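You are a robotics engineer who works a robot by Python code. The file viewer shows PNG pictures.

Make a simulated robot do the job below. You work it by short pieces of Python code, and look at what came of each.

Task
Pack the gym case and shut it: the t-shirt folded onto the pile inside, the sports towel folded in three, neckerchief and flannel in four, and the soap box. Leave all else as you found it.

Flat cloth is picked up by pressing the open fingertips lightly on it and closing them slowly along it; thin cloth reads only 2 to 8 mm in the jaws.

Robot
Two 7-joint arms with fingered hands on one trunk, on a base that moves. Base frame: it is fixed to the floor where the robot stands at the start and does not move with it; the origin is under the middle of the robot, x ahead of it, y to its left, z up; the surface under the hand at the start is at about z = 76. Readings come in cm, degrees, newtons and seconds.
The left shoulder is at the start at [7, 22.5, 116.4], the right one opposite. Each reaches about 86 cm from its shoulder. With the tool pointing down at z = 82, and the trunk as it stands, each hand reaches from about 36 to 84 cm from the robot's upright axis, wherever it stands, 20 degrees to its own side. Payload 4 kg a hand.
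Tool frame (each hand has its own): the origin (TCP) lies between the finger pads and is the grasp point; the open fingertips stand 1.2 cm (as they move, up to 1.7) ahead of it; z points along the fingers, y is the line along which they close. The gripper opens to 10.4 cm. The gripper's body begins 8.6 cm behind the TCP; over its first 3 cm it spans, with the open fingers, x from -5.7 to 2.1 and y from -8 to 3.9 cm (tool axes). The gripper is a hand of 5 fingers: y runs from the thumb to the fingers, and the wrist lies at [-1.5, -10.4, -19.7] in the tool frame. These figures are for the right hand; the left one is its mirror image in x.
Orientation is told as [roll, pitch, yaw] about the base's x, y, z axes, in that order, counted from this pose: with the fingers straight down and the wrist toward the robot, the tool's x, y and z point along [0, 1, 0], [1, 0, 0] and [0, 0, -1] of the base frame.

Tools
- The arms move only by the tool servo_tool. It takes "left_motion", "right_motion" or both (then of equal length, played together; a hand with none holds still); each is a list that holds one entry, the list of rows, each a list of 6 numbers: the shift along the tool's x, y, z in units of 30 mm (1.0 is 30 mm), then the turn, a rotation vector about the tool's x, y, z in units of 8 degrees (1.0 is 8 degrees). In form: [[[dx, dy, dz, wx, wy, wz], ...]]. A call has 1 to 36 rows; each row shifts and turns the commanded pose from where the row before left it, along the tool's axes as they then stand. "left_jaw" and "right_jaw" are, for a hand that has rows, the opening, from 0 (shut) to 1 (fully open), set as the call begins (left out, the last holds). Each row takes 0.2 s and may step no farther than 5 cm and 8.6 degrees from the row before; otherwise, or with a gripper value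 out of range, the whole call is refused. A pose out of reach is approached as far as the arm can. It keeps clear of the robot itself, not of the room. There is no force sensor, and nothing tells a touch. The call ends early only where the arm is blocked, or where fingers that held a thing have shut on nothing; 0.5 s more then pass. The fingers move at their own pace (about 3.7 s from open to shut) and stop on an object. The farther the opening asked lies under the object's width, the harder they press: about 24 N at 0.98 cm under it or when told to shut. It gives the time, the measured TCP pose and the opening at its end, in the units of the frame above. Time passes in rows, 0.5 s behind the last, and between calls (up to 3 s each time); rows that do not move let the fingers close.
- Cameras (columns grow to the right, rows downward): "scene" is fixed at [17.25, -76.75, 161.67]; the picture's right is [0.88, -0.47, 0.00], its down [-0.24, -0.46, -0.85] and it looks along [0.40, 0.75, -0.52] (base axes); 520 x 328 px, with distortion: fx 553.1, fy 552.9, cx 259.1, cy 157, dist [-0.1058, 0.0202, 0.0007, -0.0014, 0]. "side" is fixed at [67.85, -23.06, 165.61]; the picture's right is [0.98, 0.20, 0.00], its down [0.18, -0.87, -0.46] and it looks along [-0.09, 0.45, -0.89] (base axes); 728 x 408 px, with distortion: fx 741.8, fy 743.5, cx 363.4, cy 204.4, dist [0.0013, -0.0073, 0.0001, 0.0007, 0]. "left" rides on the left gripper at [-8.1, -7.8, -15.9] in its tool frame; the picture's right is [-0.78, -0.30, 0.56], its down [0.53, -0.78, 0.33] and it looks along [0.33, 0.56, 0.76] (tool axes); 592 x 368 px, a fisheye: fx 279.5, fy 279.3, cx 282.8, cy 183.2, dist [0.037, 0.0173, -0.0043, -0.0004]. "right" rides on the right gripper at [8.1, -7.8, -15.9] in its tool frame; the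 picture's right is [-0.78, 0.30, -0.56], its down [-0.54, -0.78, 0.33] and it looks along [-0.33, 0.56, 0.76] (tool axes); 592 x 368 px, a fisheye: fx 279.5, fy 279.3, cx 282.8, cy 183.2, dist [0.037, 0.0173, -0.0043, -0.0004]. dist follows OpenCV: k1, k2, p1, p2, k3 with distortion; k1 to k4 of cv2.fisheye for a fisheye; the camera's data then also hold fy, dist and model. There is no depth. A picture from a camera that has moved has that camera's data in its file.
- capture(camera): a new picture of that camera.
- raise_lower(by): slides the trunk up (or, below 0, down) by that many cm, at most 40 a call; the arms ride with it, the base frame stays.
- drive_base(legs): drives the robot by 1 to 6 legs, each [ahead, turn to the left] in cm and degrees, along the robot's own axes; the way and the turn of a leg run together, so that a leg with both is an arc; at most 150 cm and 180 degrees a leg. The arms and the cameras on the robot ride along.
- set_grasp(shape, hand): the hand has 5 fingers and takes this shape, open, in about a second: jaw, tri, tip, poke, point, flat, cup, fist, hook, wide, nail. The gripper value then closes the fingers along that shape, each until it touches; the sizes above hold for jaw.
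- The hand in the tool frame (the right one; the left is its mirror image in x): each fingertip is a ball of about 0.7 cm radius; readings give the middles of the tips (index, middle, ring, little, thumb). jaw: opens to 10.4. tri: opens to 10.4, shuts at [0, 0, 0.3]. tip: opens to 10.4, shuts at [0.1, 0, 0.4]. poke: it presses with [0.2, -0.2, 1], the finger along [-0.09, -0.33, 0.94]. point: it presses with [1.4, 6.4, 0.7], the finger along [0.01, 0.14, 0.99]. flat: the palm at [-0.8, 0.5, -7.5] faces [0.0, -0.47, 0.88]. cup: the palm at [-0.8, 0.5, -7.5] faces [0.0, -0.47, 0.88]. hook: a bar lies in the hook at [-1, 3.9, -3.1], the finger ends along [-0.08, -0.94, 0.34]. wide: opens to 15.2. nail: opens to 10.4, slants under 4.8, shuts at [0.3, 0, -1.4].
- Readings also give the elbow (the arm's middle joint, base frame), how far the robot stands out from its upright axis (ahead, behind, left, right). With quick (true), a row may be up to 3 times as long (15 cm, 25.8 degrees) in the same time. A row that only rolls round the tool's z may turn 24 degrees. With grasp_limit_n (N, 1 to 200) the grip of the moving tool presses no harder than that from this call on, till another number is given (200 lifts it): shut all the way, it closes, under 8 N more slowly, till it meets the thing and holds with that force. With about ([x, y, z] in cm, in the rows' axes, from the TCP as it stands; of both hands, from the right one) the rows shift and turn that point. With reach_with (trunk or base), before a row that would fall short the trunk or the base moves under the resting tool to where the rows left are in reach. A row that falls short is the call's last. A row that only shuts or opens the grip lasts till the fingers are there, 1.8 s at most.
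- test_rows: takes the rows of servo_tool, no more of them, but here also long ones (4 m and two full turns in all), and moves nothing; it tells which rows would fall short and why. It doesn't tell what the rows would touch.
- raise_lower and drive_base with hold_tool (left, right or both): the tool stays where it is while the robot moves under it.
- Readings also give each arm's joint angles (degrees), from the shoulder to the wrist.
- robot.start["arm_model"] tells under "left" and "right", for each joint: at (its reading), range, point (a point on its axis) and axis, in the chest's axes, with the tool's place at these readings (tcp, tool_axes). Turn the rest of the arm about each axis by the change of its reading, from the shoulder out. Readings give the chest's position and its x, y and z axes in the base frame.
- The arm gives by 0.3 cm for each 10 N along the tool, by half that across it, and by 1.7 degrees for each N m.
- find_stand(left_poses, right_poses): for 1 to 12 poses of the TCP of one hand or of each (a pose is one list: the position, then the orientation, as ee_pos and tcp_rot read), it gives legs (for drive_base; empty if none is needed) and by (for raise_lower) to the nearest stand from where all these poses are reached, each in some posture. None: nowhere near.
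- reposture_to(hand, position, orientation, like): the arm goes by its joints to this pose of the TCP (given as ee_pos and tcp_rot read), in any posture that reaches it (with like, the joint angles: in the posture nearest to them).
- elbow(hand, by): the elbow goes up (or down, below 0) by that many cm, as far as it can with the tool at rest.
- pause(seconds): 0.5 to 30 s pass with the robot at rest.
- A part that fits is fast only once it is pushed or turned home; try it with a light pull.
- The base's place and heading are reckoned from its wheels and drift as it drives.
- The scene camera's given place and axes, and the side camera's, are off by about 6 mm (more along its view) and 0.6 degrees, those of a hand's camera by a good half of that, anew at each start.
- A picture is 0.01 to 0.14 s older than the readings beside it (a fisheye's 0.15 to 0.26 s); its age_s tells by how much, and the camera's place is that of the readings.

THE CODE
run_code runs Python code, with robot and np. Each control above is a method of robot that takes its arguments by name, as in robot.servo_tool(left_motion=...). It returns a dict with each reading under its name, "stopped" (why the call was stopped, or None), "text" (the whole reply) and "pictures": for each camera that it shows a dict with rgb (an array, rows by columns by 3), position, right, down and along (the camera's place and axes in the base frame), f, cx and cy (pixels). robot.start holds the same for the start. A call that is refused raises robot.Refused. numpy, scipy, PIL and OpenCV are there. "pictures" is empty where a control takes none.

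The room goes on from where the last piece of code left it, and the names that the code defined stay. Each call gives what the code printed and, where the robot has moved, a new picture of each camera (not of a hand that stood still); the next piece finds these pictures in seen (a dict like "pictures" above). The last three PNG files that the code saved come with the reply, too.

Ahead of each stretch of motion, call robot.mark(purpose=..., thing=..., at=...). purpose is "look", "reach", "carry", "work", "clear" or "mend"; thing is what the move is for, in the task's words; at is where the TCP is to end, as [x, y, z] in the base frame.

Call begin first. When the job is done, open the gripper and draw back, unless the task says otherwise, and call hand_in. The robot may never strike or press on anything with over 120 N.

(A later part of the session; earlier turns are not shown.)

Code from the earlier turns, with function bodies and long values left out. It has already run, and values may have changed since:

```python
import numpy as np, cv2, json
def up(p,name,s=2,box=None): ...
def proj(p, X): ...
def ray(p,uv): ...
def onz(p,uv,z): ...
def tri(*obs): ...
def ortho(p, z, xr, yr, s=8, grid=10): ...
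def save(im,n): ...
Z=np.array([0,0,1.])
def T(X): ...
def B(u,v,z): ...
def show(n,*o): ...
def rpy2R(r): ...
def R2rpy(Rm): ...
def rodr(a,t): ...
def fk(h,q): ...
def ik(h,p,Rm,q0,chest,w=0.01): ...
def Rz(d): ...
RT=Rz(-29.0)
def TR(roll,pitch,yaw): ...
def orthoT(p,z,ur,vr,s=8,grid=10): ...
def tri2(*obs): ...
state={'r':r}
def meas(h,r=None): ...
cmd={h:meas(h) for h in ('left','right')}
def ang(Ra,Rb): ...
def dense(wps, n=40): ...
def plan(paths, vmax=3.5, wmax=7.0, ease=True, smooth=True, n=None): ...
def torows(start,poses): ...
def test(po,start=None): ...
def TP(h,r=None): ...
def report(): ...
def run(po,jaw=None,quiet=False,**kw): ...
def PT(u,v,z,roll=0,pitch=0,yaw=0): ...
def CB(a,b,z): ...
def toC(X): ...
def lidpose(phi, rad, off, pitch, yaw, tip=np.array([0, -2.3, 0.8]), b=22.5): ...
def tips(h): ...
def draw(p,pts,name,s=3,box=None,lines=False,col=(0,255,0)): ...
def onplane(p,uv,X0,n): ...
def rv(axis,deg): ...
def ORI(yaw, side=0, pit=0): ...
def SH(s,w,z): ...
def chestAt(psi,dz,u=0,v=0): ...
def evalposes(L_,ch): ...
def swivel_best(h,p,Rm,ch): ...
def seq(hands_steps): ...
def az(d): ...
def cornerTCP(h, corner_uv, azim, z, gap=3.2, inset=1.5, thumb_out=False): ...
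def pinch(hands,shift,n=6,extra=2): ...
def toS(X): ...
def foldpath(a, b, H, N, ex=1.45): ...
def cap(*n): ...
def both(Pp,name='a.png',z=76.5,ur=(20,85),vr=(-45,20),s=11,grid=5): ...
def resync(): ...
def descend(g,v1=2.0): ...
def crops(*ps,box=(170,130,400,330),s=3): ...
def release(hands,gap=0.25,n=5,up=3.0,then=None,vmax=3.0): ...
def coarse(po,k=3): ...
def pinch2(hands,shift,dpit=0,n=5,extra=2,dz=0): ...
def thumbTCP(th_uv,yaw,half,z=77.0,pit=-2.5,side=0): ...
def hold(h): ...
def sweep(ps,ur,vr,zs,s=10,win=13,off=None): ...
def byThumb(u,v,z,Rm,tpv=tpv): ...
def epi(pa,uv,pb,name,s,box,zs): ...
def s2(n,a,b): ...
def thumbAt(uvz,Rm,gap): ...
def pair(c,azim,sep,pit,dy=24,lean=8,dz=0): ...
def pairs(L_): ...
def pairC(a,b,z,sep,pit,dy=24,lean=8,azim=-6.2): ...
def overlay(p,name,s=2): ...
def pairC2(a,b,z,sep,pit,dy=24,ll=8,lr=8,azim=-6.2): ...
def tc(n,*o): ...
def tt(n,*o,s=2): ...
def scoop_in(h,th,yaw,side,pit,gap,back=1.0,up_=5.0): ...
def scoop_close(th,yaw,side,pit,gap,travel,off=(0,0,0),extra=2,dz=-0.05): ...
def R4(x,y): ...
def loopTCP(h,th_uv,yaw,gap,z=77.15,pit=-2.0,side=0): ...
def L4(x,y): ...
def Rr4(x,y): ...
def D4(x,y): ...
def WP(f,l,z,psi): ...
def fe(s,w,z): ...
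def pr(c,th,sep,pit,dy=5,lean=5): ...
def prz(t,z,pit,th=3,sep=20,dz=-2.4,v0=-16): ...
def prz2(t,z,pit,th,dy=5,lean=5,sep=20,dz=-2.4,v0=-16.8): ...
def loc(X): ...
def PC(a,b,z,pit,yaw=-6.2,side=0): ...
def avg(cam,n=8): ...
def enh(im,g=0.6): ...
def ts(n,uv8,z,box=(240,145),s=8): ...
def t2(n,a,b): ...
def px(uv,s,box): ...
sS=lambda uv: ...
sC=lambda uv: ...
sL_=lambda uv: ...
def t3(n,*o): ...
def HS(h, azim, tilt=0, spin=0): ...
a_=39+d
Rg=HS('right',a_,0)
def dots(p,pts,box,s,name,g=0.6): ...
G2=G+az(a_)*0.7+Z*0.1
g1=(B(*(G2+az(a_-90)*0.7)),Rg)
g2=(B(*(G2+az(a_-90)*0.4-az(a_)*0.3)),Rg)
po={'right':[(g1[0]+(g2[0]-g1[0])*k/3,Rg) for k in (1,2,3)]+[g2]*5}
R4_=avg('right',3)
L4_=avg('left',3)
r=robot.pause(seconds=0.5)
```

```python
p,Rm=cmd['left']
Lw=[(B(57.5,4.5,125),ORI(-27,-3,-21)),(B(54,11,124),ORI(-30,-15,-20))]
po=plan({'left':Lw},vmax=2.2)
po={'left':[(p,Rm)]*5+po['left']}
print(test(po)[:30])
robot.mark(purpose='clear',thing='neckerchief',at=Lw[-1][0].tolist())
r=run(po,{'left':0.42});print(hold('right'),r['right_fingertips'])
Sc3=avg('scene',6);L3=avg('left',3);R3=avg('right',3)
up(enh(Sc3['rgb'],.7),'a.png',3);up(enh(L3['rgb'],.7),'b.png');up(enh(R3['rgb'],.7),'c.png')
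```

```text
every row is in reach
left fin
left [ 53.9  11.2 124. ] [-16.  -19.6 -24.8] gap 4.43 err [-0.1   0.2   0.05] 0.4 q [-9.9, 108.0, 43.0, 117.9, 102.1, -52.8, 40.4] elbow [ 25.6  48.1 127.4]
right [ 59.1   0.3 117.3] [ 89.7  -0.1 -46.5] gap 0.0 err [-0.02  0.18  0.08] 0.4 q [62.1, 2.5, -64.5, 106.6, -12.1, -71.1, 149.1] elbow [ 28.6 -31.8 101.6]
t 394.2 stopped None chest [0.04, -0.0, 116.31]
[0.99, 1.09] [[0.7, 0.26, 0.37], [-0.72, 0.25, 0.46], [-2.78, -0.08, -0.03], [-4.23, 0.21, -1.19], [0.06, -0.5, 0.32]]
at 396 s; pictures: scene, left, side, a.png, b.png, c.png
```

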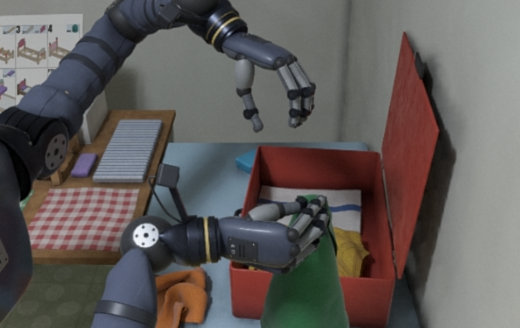

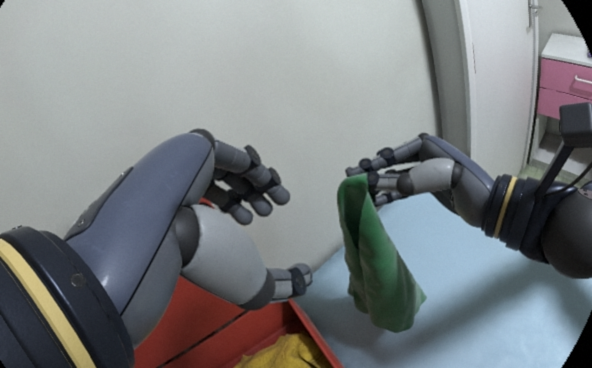

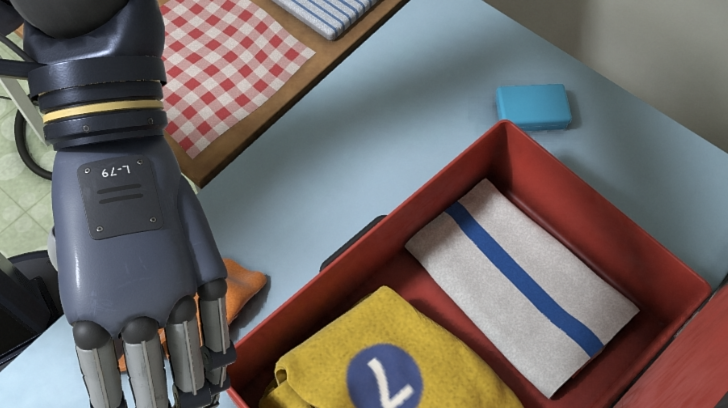

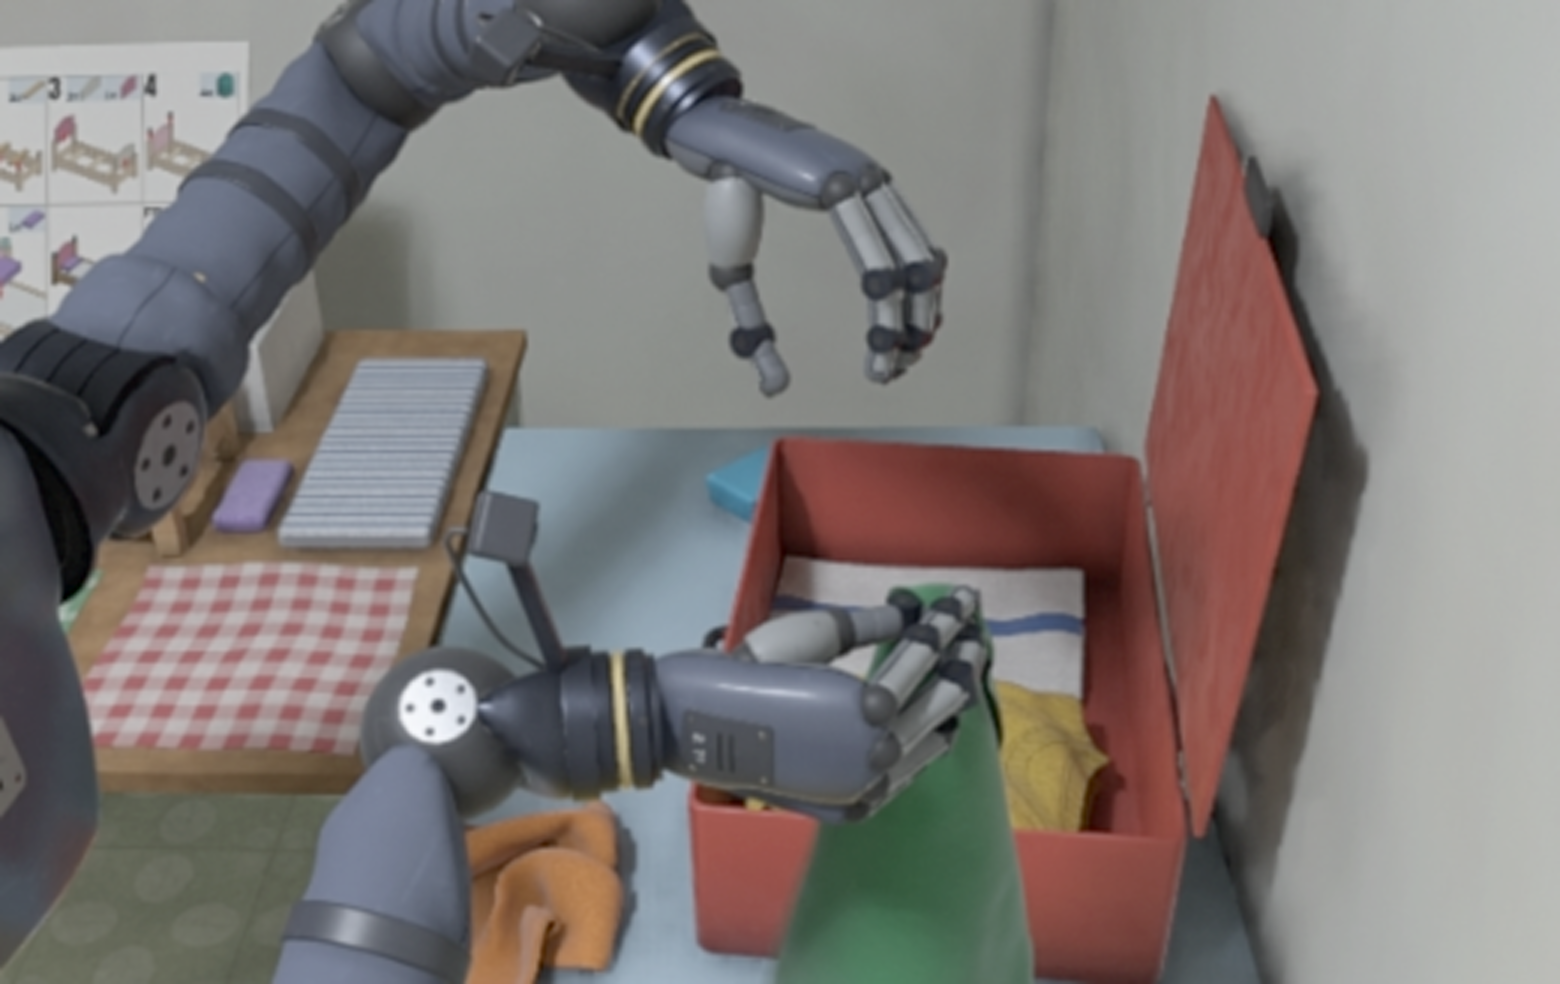

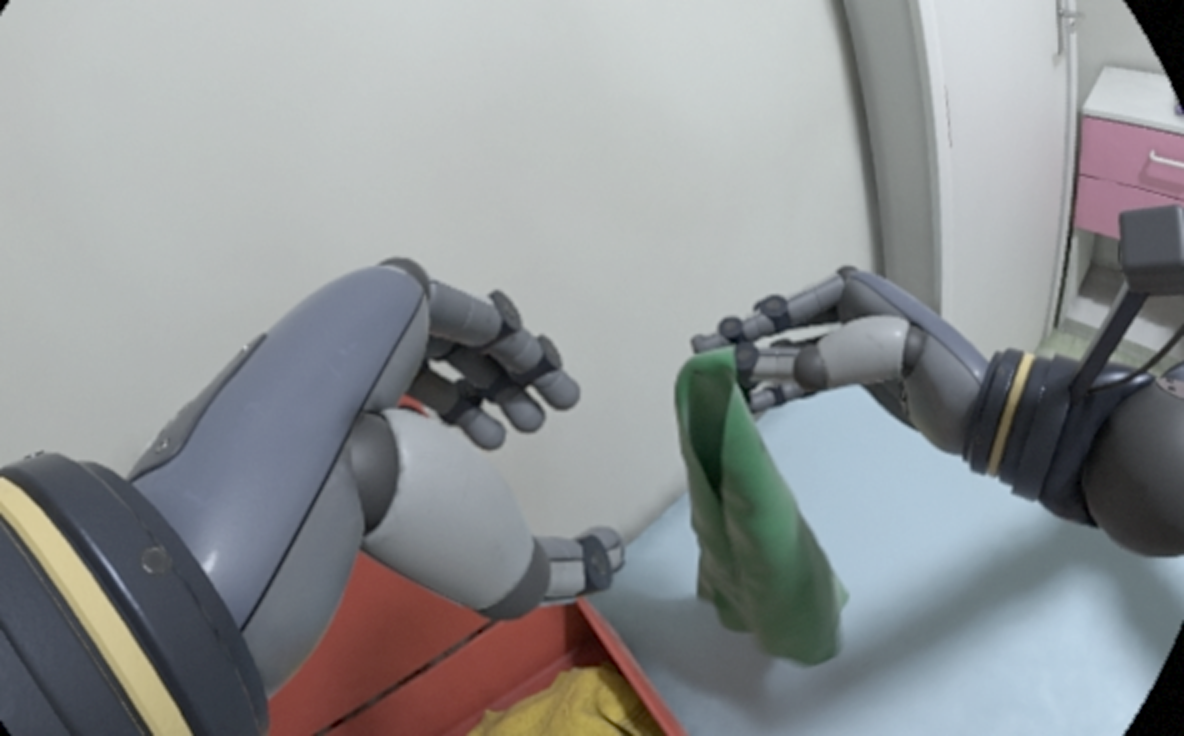

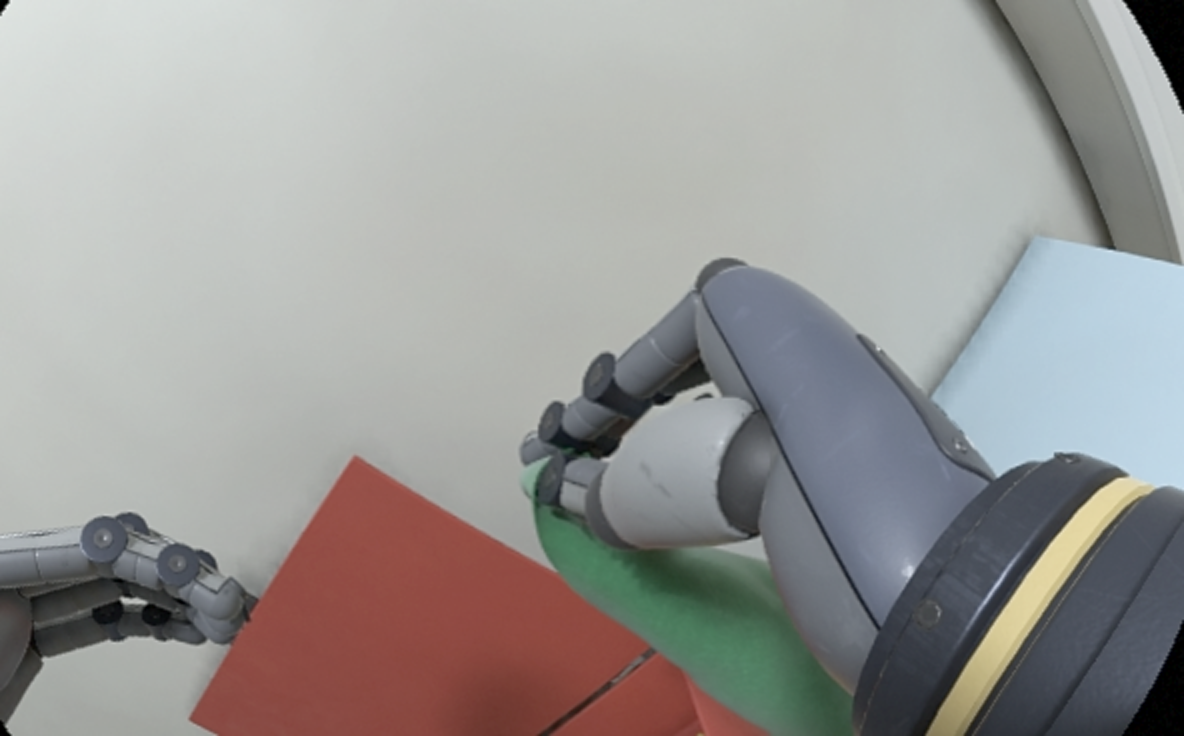

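```python
wr=[(B(58.5,0.5,123),ORI(-38,75,-4)),(B(57.5,1,129),ORI(-25,55,-10))]
wl=[(B(50,15,114),ORI(-15,-45,-12)),(B(47,13,104),HS('left',-62,8))]
po=plan({'left':wl,'right':wr},vmax=2.4,wmax=6.5)
print(len(po['left']),test(po))
evalposes([('L','left',*wl[-1]),('R','right',*wr[-1]),('Lg','left',B(56,3,101),HS('left',-62,8)),('Lg2','left',B(56,3,101),HS('left',-90,8)),('Lg3','left',B(56,3,101),HS('left',-30,8))],chestAt(-17,0))
```

```text
15 left hand would fall short: row 10, 11, 12, 13, 14, 15 (row 10: joint 4 at its end (1 is at the shoulder); short by 0.4 cm and 2.0 degrees; the last pose is in reach with the trunk moved by 10.0 cm; with reach_with the robot looks for a place from which the rows are in reach)
left fingertips at the last pose, as now bent (base frame): [[50.3, -11.8, 104.6], [50.3, -11.5, 102.9], [50.3, -10.9, 101.3], [50.5, -9.5, 100.0], [44.4, -11.5, 104.0]]
right fingertips at the last pose, as now bent (base frame): [[51.6, -26.7, 129.5], [50.9, -27.1, 128.3], [49.5, -27.7, 126.9], [48.0, -28.9, 126.3], [50.8, -26.3, 129.0]]
  L         left   e=3.8 mg=3 q=[79, 101, -119, 141, 116, 40, 37] elbow=[ 18.1  52.2 116.4] wrist=[ 31.8  28.4 101.9]
  R         right  e=0.0 mg=26 q=[99, 3, -61, 93, 44, -82, 117] elbow=[ 31.1 -33.1 122.7] wrist=[ 38.6  -7.1 137.9]
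  Lg        left   e=0.0 mg=9 q=[-4, 8, 4, 135, 16, -47, 81] elbow=[14.1 23.9 83.7] wrist=[ 37.5  15.5 102.3]
  Lg2       left   e=0.0 mg=24 q=[3, 19, 13, 120, 69, -55, 48] elbow=[20.2 28.9 85.5] wrist=[ 45.6  22.7 102.3]
  Lg3       left   e=0.0 mg=11 q=[22, 34, -50, 133, -42, -94, 151] elbow=[29.7 32.4 90.8] wrist=[ 33.7   3.8 102.3]
at 397 s; pictures: scene, side
```

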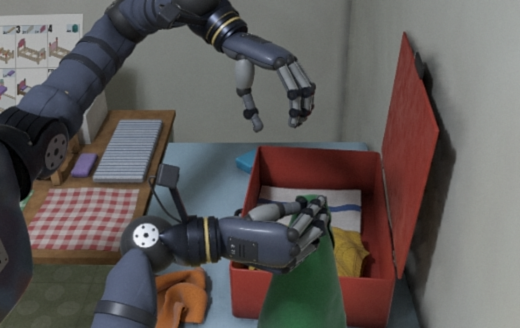

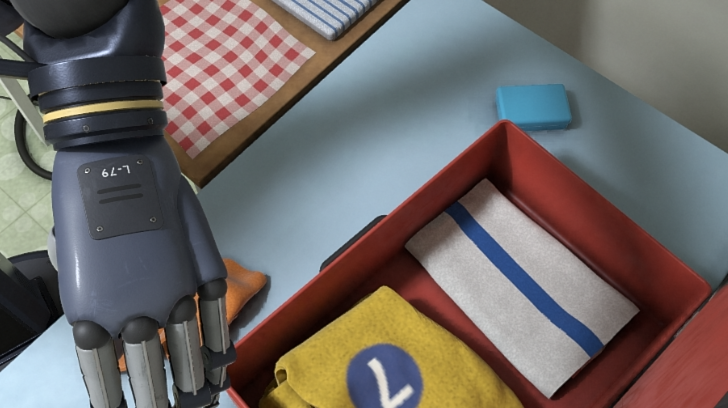

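```python
for c,a2,tilt in (((65,-1),-75,10),((65,-1),-60,15),((66,0),-90,10),((65,-1),-45,15)):
    wr=[(B(61.5,0,123),ORI(-38,75,-4)),(B(c[0],c[1],130),ORI(-25,55,-10))]
    Gc=np.array([c[0]-1,c[1]+3,102.]);pre=Gc-az(a2)*13+Z*2
    wl=[(B(55.5,14,115),ORI(-15,-45,-12)),(B(*pre),HS('left',a2,tilt))]
    po=plan({'left':wl,'right':wr},vmax=2.4,wmax=6.5)
    ex={'right':po['right']+[po['right'][-1]]*3,'left':po['left']+[(B(*(pre+(Gc-pre)*k/3)),HS('left',a2,tilt)) for k in (1,2,3)]}
    print(c,a2,len(po['left']),test(ex).split('\n')[0])
    evalposes([('L','left',*wl[-1]),('R','right',*wr[-1]),('Lg','left',B(*Gc),HS('left',a2,tilt))],chestAt(-17,0))
```

```text
(65, -1) -75 13 every row is in reach
  L         left   e=0.0 mg=24 q=[8, 18, 30, 120, 63, -65, 51] elbow=[22.  28.2 85.7] wrist=[ 45.5  30.9 106. ]
  R         right  e=0.0 mg=22 q=[98, -1, -59, 75, 44, -72, 105] elbow=[ 31.8 -31.  122.2] wrist=[ 46.1  -9.1 138.9]
  Lg        left   e=0.0 mg=29 q=[15, 6, 13, 115, 43, -57, 55] elbow=[24.1 20.2 85.2] wrist=[ 48.8  18.3 104. ]
(65, -1) -60 14 every row is in reach
  L         left   e=0.0 mg=7 q=[7, 2, 30, 137, 35, -73, 58] elbow=[19.4 19.6 83.9] wrist=[ 38.7  24.9 107.7]
  R         right  e=0.0 mg=22 q=[98, -1, -59, 75, 44, -72, 105] elbow=[ 31.8 -31.  122.2] wrist=[ 46.1  -9.1 138.9]
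  Lg        left   e=0.0 mg=21 q=[15, 31, -13, 123, 7, -53, 108] elbow=[26.9 32.6 89.3] wrist=[ 45.2  13.6 105.7]
(66, 0) -90 13 every row is in reach
  L         left   e=0.0 mg=43 q=[8, 61, 0, 97, 121, -35, 26] elbow=[ 25.7  45.9 100.9] wrist=[ 54.6  35.7 105.9]
  R         right  e=0.0 mg=20 q=[99, -3, -60, 71, 44, -71, 104] elbow=[ 31.9 -29.9 122.8] wrist=[ 47.1  -8.1 138.9]
  Lg        left   e=0.0 mg=42 q=[19, 24, 7, 102, 72, -54, 45] elbow=[28.3 29.2 88.6] wrist=[ 54.6  22.7 104. ]
(65, -1) -45 16 left hand would fall short: row 13, 14, 15, 16 (row 13: joint 4 at its end (1 is at the shoulder); short by 0.5 cm and 3.0 degrees; another posture of the arm reaches the last pose; with reach_with the robot looks for a place from which the rows are in reach)
  L         left   e=2.7 mg=3 q=[21, 74, -43, 141, -16, -68, 169] elbow=[ 27.3  47.9 107.2] wrist=[ 36.   18.2 105.6]
  R         right  e=0.0 mg=22 q=[98, -1, -59, 75, 44, -72, 105] elbow=[ 31.8 -31.  122.2] wrist=[ 46.1  -9.1 138.9]
  Lg        left   e=0.0 mg=20 q=[28, 40, -37, 124, -14, -72, 141] elbow=[32.1 35.1 94.2] wrist=[ 42.9   8.4 105.7]
at 397 s; pictures: scene, side
```

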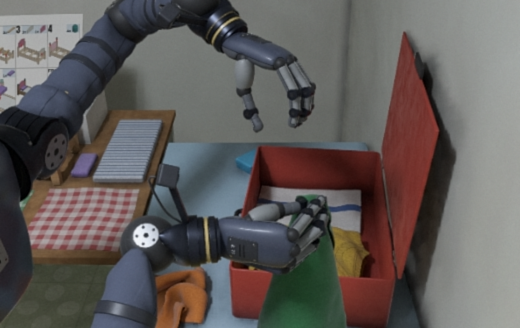

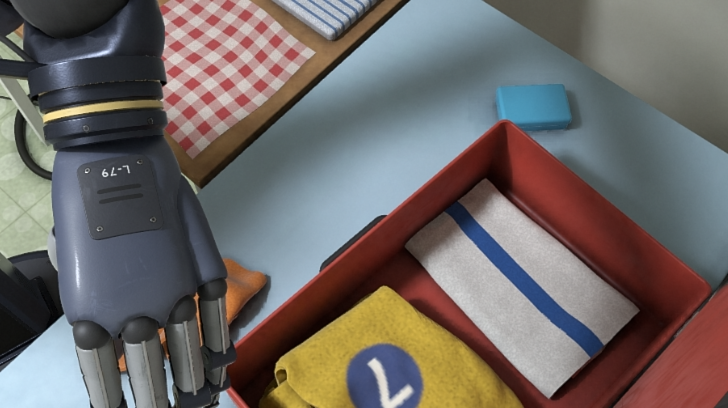

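```python
c=(65,0);a2=-85;tilt=14
wr=[(B(61.5,0,123),ORI(-38,75,-4)),(B(c[0],c[1],130),ORI(-25,55,-10))]
pre=np.array([62,17,106.5])
wl=[(B(57,15,116),ORI(-14,-45,-12)),(B(*pre),HS('left',a2,tilt))]
po=plan({'left':wl,'right':wr},vmax=2.2,wmax=6.0)
print(test(po)[:30])
robot.mark(purpose='reach',thing='neckerchief',at=B(*pre).tolist())
r=run(po);print(hold('right'))
Sc3=avg('scene',8);L3=avg('left',4);R3=avg('right',3);S3=avg('side',3)
up(enh(Sc3['rgb'],.7),'a.png',3);up(enh(L3['rgb'],.7),'b.png');up(enh(R3['rgb'],.7),'c.png')
```

```text
every row is in reach
left fin
left [ 61.9  17.1 106.6] [-76.4  -0.3   4.7] gap 4.43 err [-0.11  0.13  0.05] 0.6 q [-10.7, 70.1, 14.4, 108.7, 114.5, -26.3, 39.0] elbow [ 22.3  49.4 105.5]
right [ 65.    0.2 130. ] [ 55.4  -5.8 -33.2] gap 0.0 err [-0.02  0.21  0.01] 0.1 q [99.1, -1.8, -59.5, 74.4, 43.7, -72.3, 106.0] elbow [ 31.9 -30.3 122.7]
t 400.5 stopped None chest [0.06, 0.02, 116.45]
[0.99, 1.09]
at 403 s; pictures: scene, right, left, side, a.png, b.png, c.png
```

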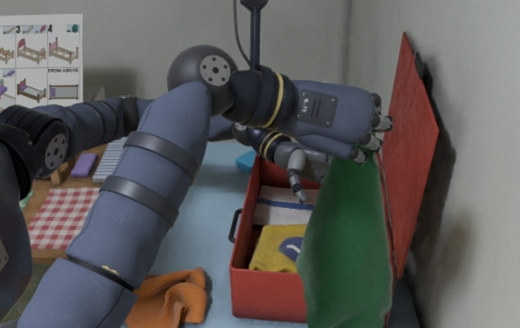

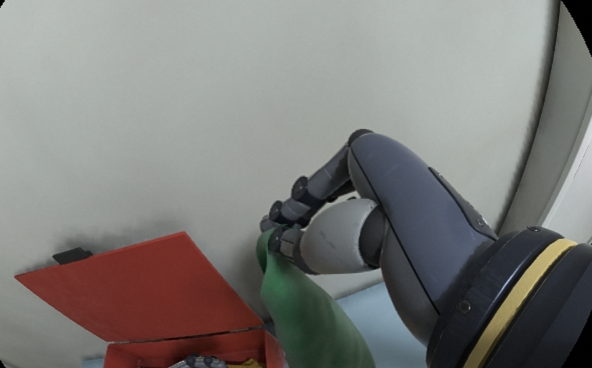

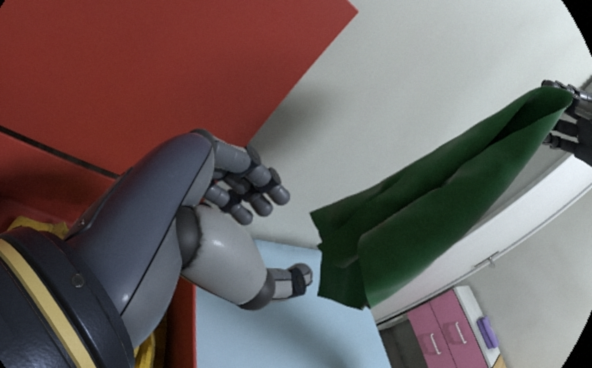

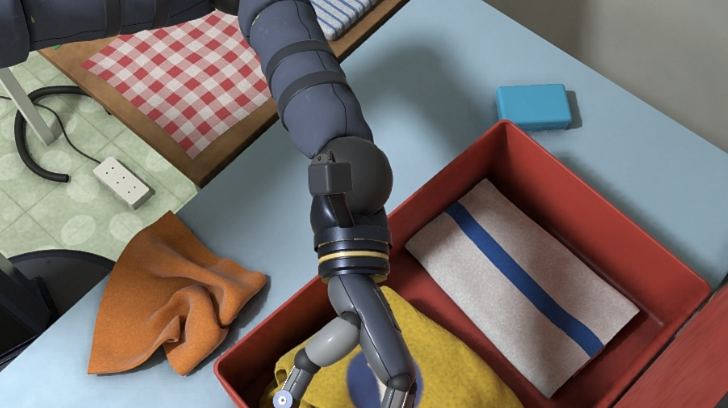

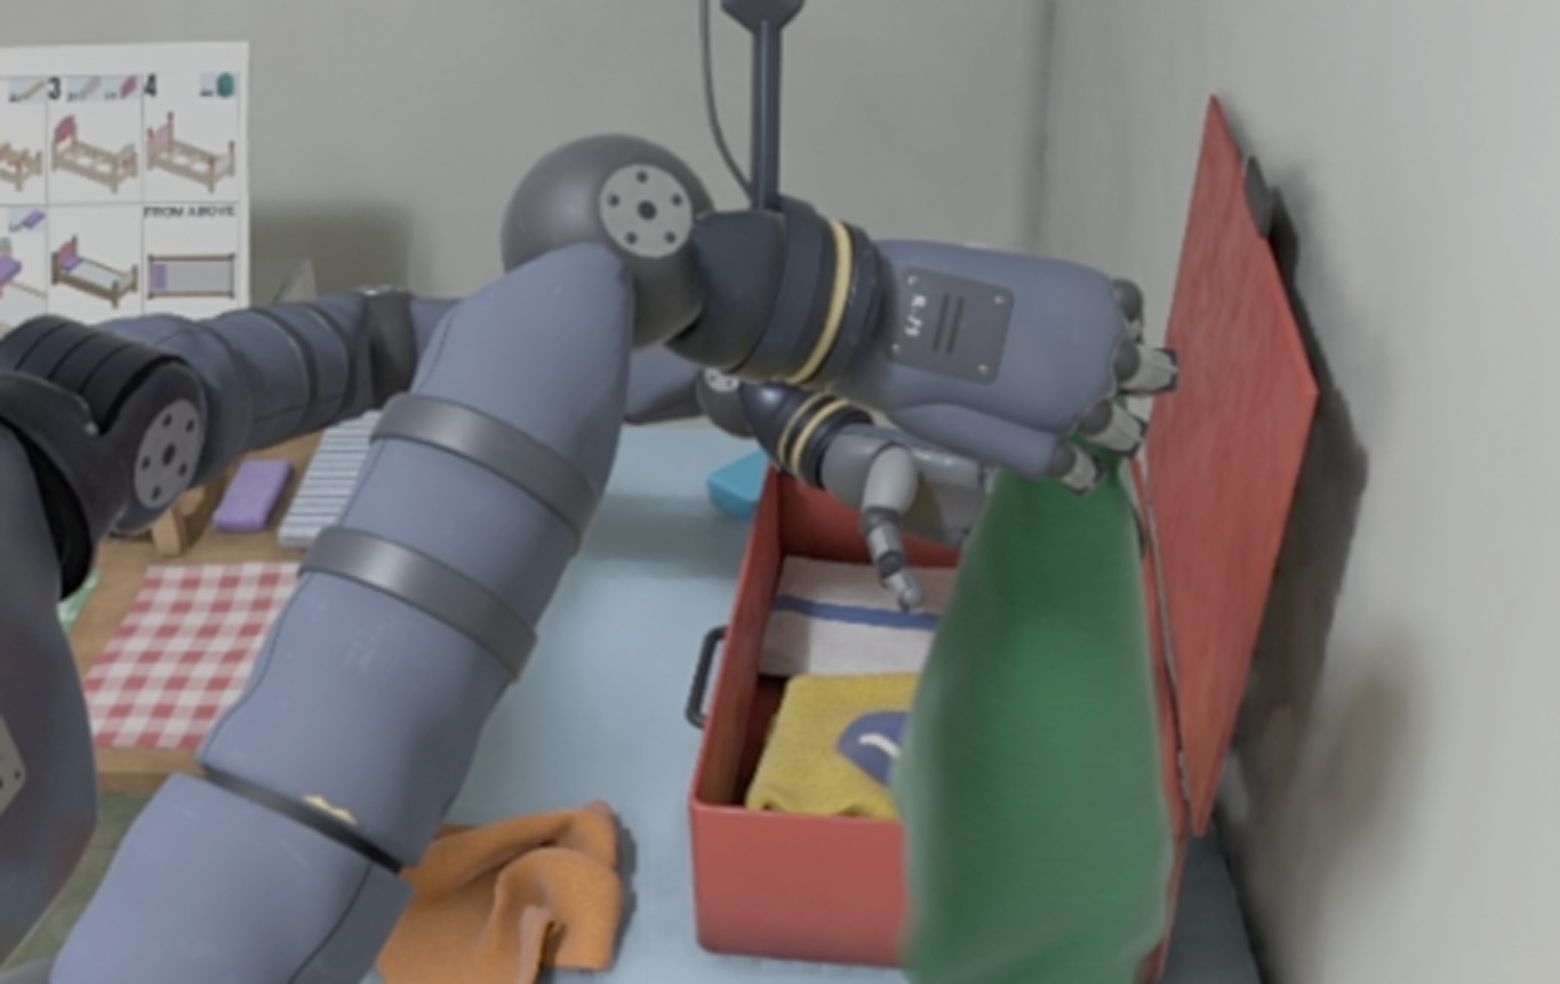

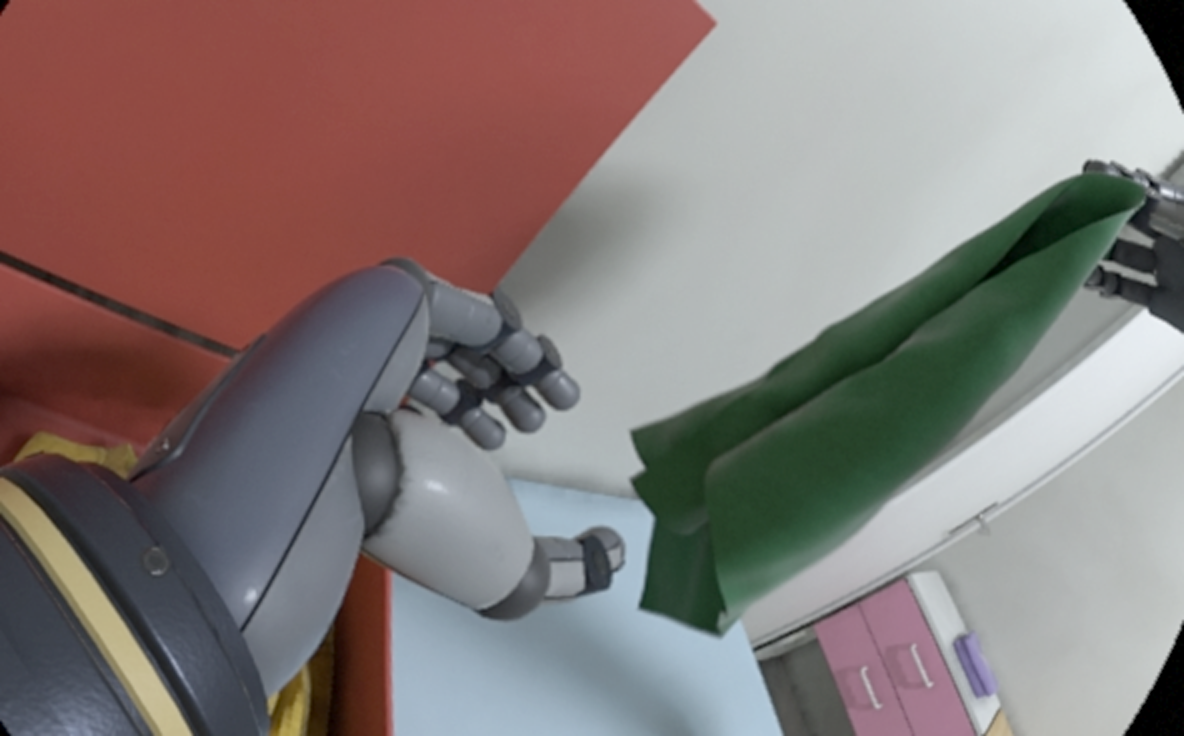

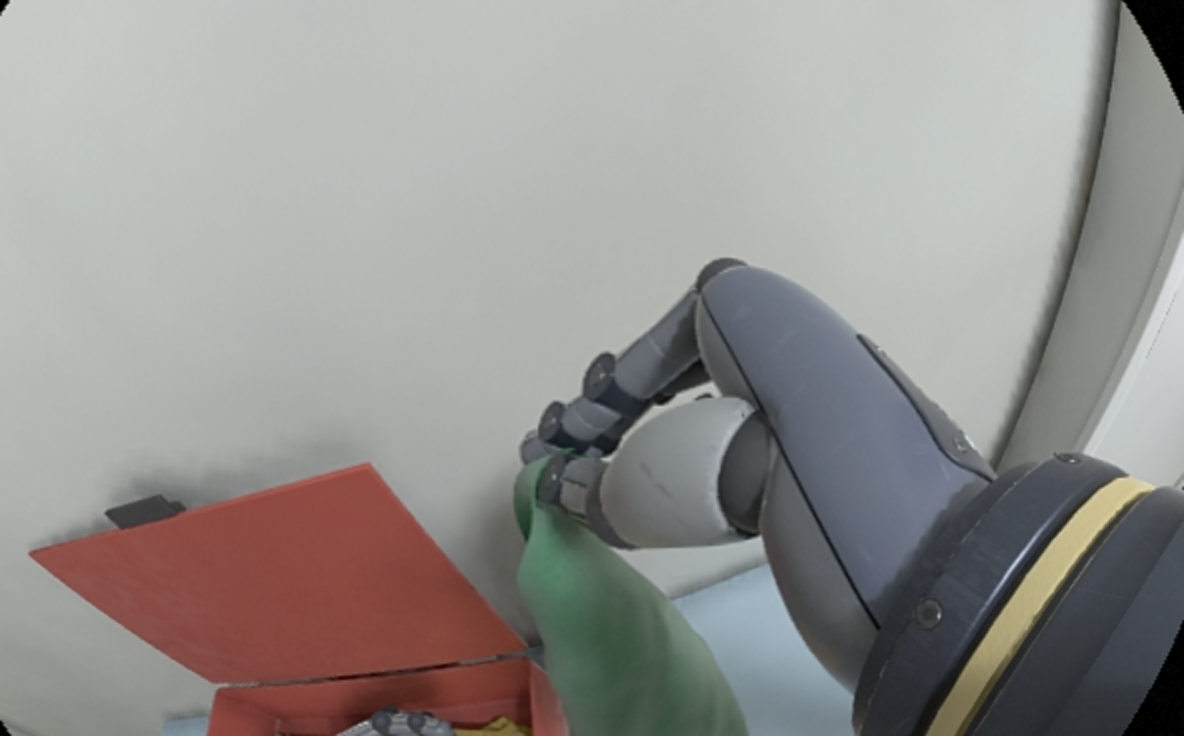

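```python
def vview(p,c,w=(-12,12),zr=(90,133),s=28,g=0.45,azv=None,grid=5):
    # upright view on the vertical plane through c that faces the camera
    c=np.array(c,float);cp=RT.T@np.array(p['position'])
    if azv is None: azv=np.degrees(np.arctan2(c[1]-cp[1],c[0]-cp[0]))
    rgt=az(azv-90)
    xs=np.arange(w[0],w[1],1/s);zs=np.arange(zr[1],zr[0],-1/s)
    X=np.array([c[0],c[1],0])+xs[None,:,None]*rgt+zs[:,None,None]*Z
    Xb=X.reshape(-1,3)@RT.T
    uv=np.array(proj(p,Xb)).reshape(len(zs),len(xs),2).astype(np.float32)
    im=cv2.remap(p['rgb'],uv[...,0],uv[...,1],cv2.INTER_CUBIC);im=enh(im,g).copy()
    if grid:
        for x in np.arange(np.ceil(w[0]/grid)*grid,w[1],grid): cv2.putText(im,'%d'%x,(int((x-w[0])*s),12),0,0.4,(255,0,255));cv2.line(im,(int((x-w[0])*s),0),(int((x-w[0])*s),25),(255,0,255))
        for z in np.arange(np.ceil(zr[0]/grid)*grid,zr[1],grid): cv2.putText(im,'%d'%z,(0,int((zr[1]-z)*s)),0,0.4,(255,0,255));cv2.line(im,(0,int((zr[1]-z)*s)),(30,int((zr[1]-z)*s)),(255,0,255))
    return im,azv
L3=avg('left',12)
im,azv=vview(L3,(65,1),g=0.4);print(azv,T(L3['position']))
def stretch(im,lo=5,hi=90):
    g=im[...,1].astype(np.float32);return np.clip((g-lo)/(hi-lo)*255,0,255).astype(np.uint8)
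im2,_=vview(L3,(65,1),g=1.0)
save(np.hstack([im,np.repeat(stretch(im2,8,75)[...,None],3,2)]),'a.png')
```

```text
-67.32727326370832 [ 53.   29.8 118.2]
at 403 s; pictures: a.png
```

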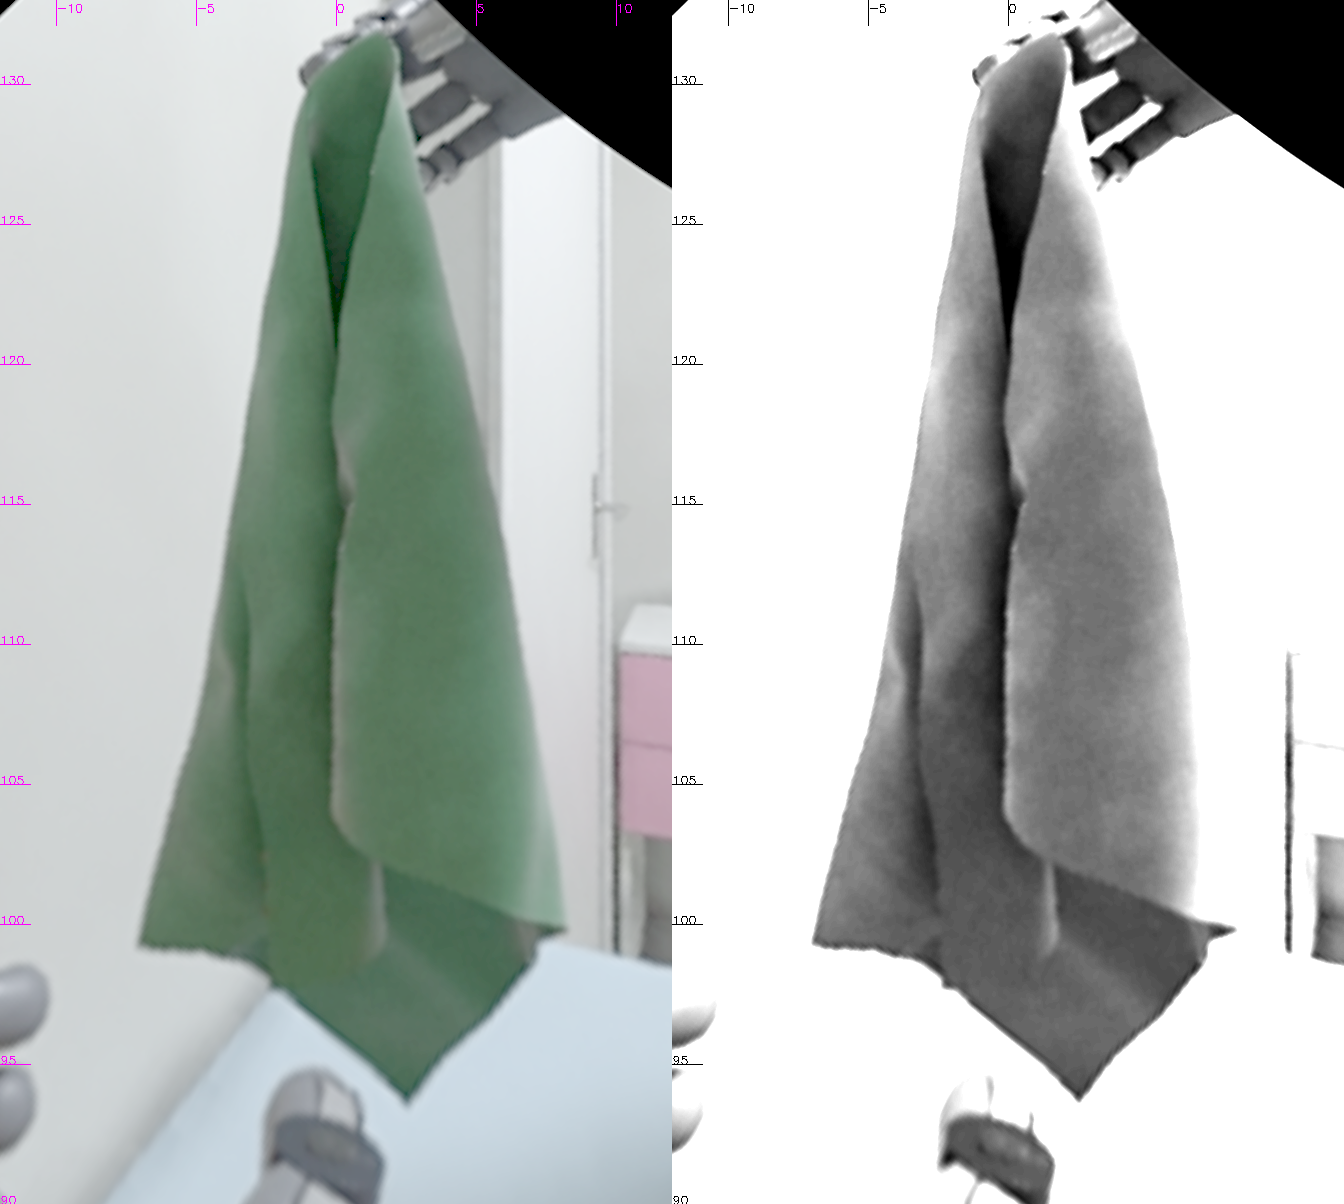

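```python
for c in ((60,-3),(56,-3),(62,0)):
  for yw in (15,30,45):
    evalposes([(f'R{c}{yw}','right',B(c[0],c[1],130),ORI(yw,55,-10))],chestAt(-17,0))
  for a2 in (-100,-115,-130):
    Gc=np.array([c[0]-2,c[1]+3,105.])
    evalposes([(f'L{c}{a2}','left',B(*Gc),HS('left',a2,10)),('pre','left',B(*(Gc-az(a2)*10)),HS('left',a2,10))],chestAt(-17,0))
im,_=vview(R3,(65,1),w=(-14,14),zr=(90,133),s=20,g=0.5);save(im,'a.png')
```

```text
R(60, -3)15right  e=0.0 mg=26 q=[90, 3, -41, 68, 81, -69, 51] elbow=[ 31.5 -33.7 117.8] wrist=[ 50.7 -21.3 138.9]
  R(60, -3)30right  e=0.0 mg=22 q=[95, -1, -41, 48, 98, -74, 28] elbow=[ 32.  -31.2 120.6] wrist=[ 55.8 -23.1 138.9]
  R(60, -3)45right  e=0.6 mg=5 q=[109, -13, -55, 7, 126, -88, -2] elbow=[ 31.1 -23.6 127.8] wrist=[ 60.3 -23.6 138.6]
  L(60, -3)-100left   e=0.0 mg=32 q=[17, 27, 4, 112, 77, -58, 50] elbow=[27.7 31.  89. ] wrist=[ 51.1  21.2 107. ]
  pre       left   e=0.0 mg=39 q=[15, 31, 18, 105, 90, -68, 39] elbow=[27.  33.7 89.9] wrist=[ 52.9  31.1 106.9]
  L(60, -3)-115left   e=0.0 mg=45 q=[25, 30, 1, 99, 95, -67, 35] elbow=[31.5 31.2 91.5] wrist=[ 56.9  22.3 106.9]
  pre       left   e=0.0 mg=36 q=[29, 33, 9, 84, 102, -79, 26] elbow=[33.1 32.7 93.5] wrist=[ 61.1  31.3 106.9]
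  L(60, -3)-130left   e=0.0 mg=33 q=[35, 28, -3, 84, 104, -82, 24] elbow=[35.4 28.8 93.7] wrist=[ 62.7  21.8 106.9]
  pre       left   e=0.0 mg=32 q=[49, 42, -23, 60, 126, -83, 8] elbow=[ 38.9  34.2 101.5] wrist=[ 69.1  29.5 106.9]
  R(56, -3)15right  e=0.0 mg=35 q=[92, 12, -50, 79, 87, -64, 60] elbow=[ 29.7 -38.  118.9] wrist=[ 46.7 -21.3 138.9]
  R(56, -3)30right  e=0.0 mg=31 q=[95, 8, -52, 64, 108, -67, 36] elbow=[ 30.3 -36.3 120.6] wrist=[ 51.8 -23.1 138.9]
  R(56, -3)45right  e=0.0 mg=19 q=[96, -4, -36, 41, 105, -86, 16] elbow=[ 32.2 -29.6 121.3] wrist=[ 57.1 -23.5 138.9]
  L(56, -3)-100left   e=0.0 mg=23 q=[11, 26, 7, 121, 75, -59, 53] elbow=[24.9 31.3 87.8] wrist=[ 47.1  21.2 107. ]
  pre       left   e=0.0 mg=31 q=[9, 29, 22, 113, 90, -69, 42] elbow=[24.  33.7 88.6] wrist=[ 48.9  31.1 107. ]
  L(56, -3)-115left   e=0.0 mg=36 q=[19, 32, 2, 108, 95, -65, 39] elbow=[28.8 32.9 90.5] wrist=[ 52.9  22.3 106.9]
  pre       left   e=0.0 mg=38 q=[22, 34, 12, 95, 103, -77, 29] elbow=[30.  34.1 91.9] wrist=[ 57.1  31.3 106.9]
  L(56, -3)-130left   e=0.0 mg=37 q=[29, 31, -2, 94, 106, -78, 28] elbow=[32.8 31.  92.4] wrist=[ 58.7  21.8 106.9]
  pre       left   e=0.0 mg=35 q=[41, 48, -21, 74, 129, -77, 11] elbow=[ 35.8  37.6 100.4] wrist=[ 65.1  29.5 106.9]
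  R(62, 0)15right  e=0.0 mg=25 q=[97, 2, -54, 60, 91, -59, 50] elbow=[ 31.4 -32.9 121.5] wrist=[ 52.7 -18.3 138.9]
  R(62, 0)30right  e=0.0 mg=15 q=[98, -8, -39, 37, 96, -73, 23] elbow=[ 32.4 -27.2 122.4] wrist=[ 57.8 -20.1 138.9]
  R(62, 0)45right  e=1.9 mg=5 q=[109, -15, -61, 7, 132, -82, -2] elbow=[ 31.2 -22.1 127.5] wrist=[ 60.4 -20.8 138. ]
  L(62, 0)-100left   e=0.0 mg=37 q=[18, 29, 7, 107, 83, -60, 45] elbow=[28.4 32.  89.8] wrist=[ 53.1  24.2 107. ]
  pre       left   e=0.0 mg=44 q=[18, 33, 20, 98, 93, -71, 35] elbow=[28.3 34.  90.8] wrist=[ 54.9  34.1 106.9]
  L(62, 0)-115left   e=0.0 mg=44 q=[27, 31, 4, 93, 98, -71, 31] elbow=[32.3 31.5 92.2] wrist=[ 58.9  25.3 106.9]
  pre       left   e=0.0 mg=31 q=[33, 35, 10, 76, 102, -84, 22] elbow=[34.5 32.9 94.9] wrist=[ 63.1  34.3 106.9]
  L(62, 0)-130left   e=0.0 mg=28 q=[38, 29, 0, 77, 105, -87, 21] elbow=[36.4 29.1 94.8] wrist=[ 64.7  24.8 106.9]
  pre       left   e=0.0 mg=25 q=[55, 41, -22, 48, 124, -90, 4] elbow=[ 40.3  33.2 103.2] wrist=[ 71.1  32.5 106.9]
at 403 s; pictures: a.png
```

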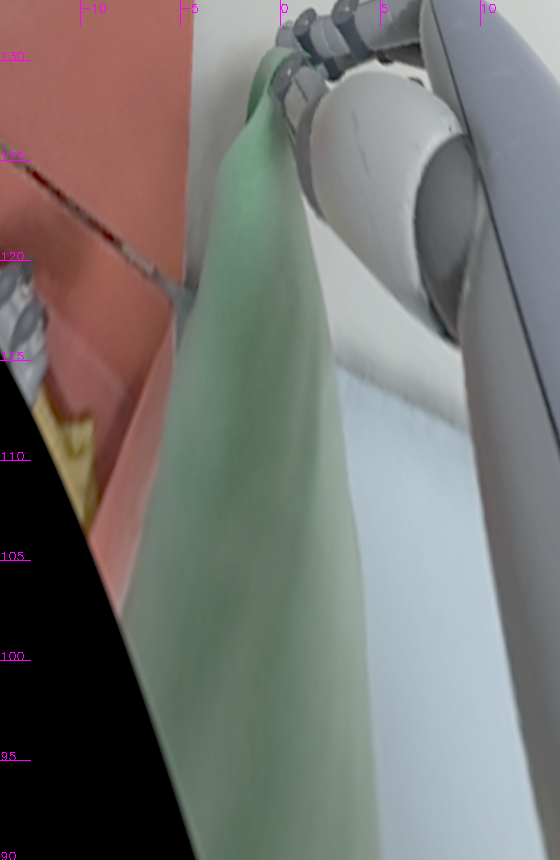

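```python
Lold=L3;Rold=meas('right')
wr=[(B(57,-3,130),ORI(30,55,-10))]
wl=[(B(64,13,106),HS('left',-120,12))]
po=plan({'left':wl,'right':wr},vmax=2.2,wmax=5.0)
print(len(po['left']),test(po)[:30])
robot.mark(purpose='reach',thing='neckerchief',at=wl[0][0].tolist())
r=run(po);print(hold('right'))
r=robot.pause(seconds=1.0);state['r']=r
Sc3=avg('scene',8);L3=avg('left',12);R3=avg('right',3)
im,azv=vview(L3,(57,-2),g=0.4);print(azv,T(L3['position']))
im2,_=vview(L3,(57,-2),g=1.0)
save(np.hstack([im,np.repeat(stretch(im2,8,85)[...,None],3,2)]),'a.png');up(enh(Sc3['rgb'],.7),'b.png',2);up(enh(R3['rgb'],.7),'c.png')
```

```text
13 every row is in reach
left fin
left [ 63.9  13.1 106.1] [-78.    0.1 -30.2] gap 4.43 err [-0.14  0.09  0.08] 0.2 q [39.2, 51.3, -14.6, 71.4, 126.1, -75.4, 12.5] elbow [ 34.8  39.5 101.3]
right [ 57.   -2.9 130.1] [55.5 -5.9 21.7] gap 0.0 err [-0.05  0.11  0.06] 0.2 q [90.7, 2.3, -39.1, 61.3, 95.2, -74.4, 35.8] elbow [ 31.7 -33.2 118.3]
t 406.4 stopped None chest [0.04, -0.02, 116.39]
[0.91, 1.06]
-102.96743739109425 [ 64.1  29.  117.4]
at 410 s; pictures: scene, right, left, side, a.png, b.png, c.png
```

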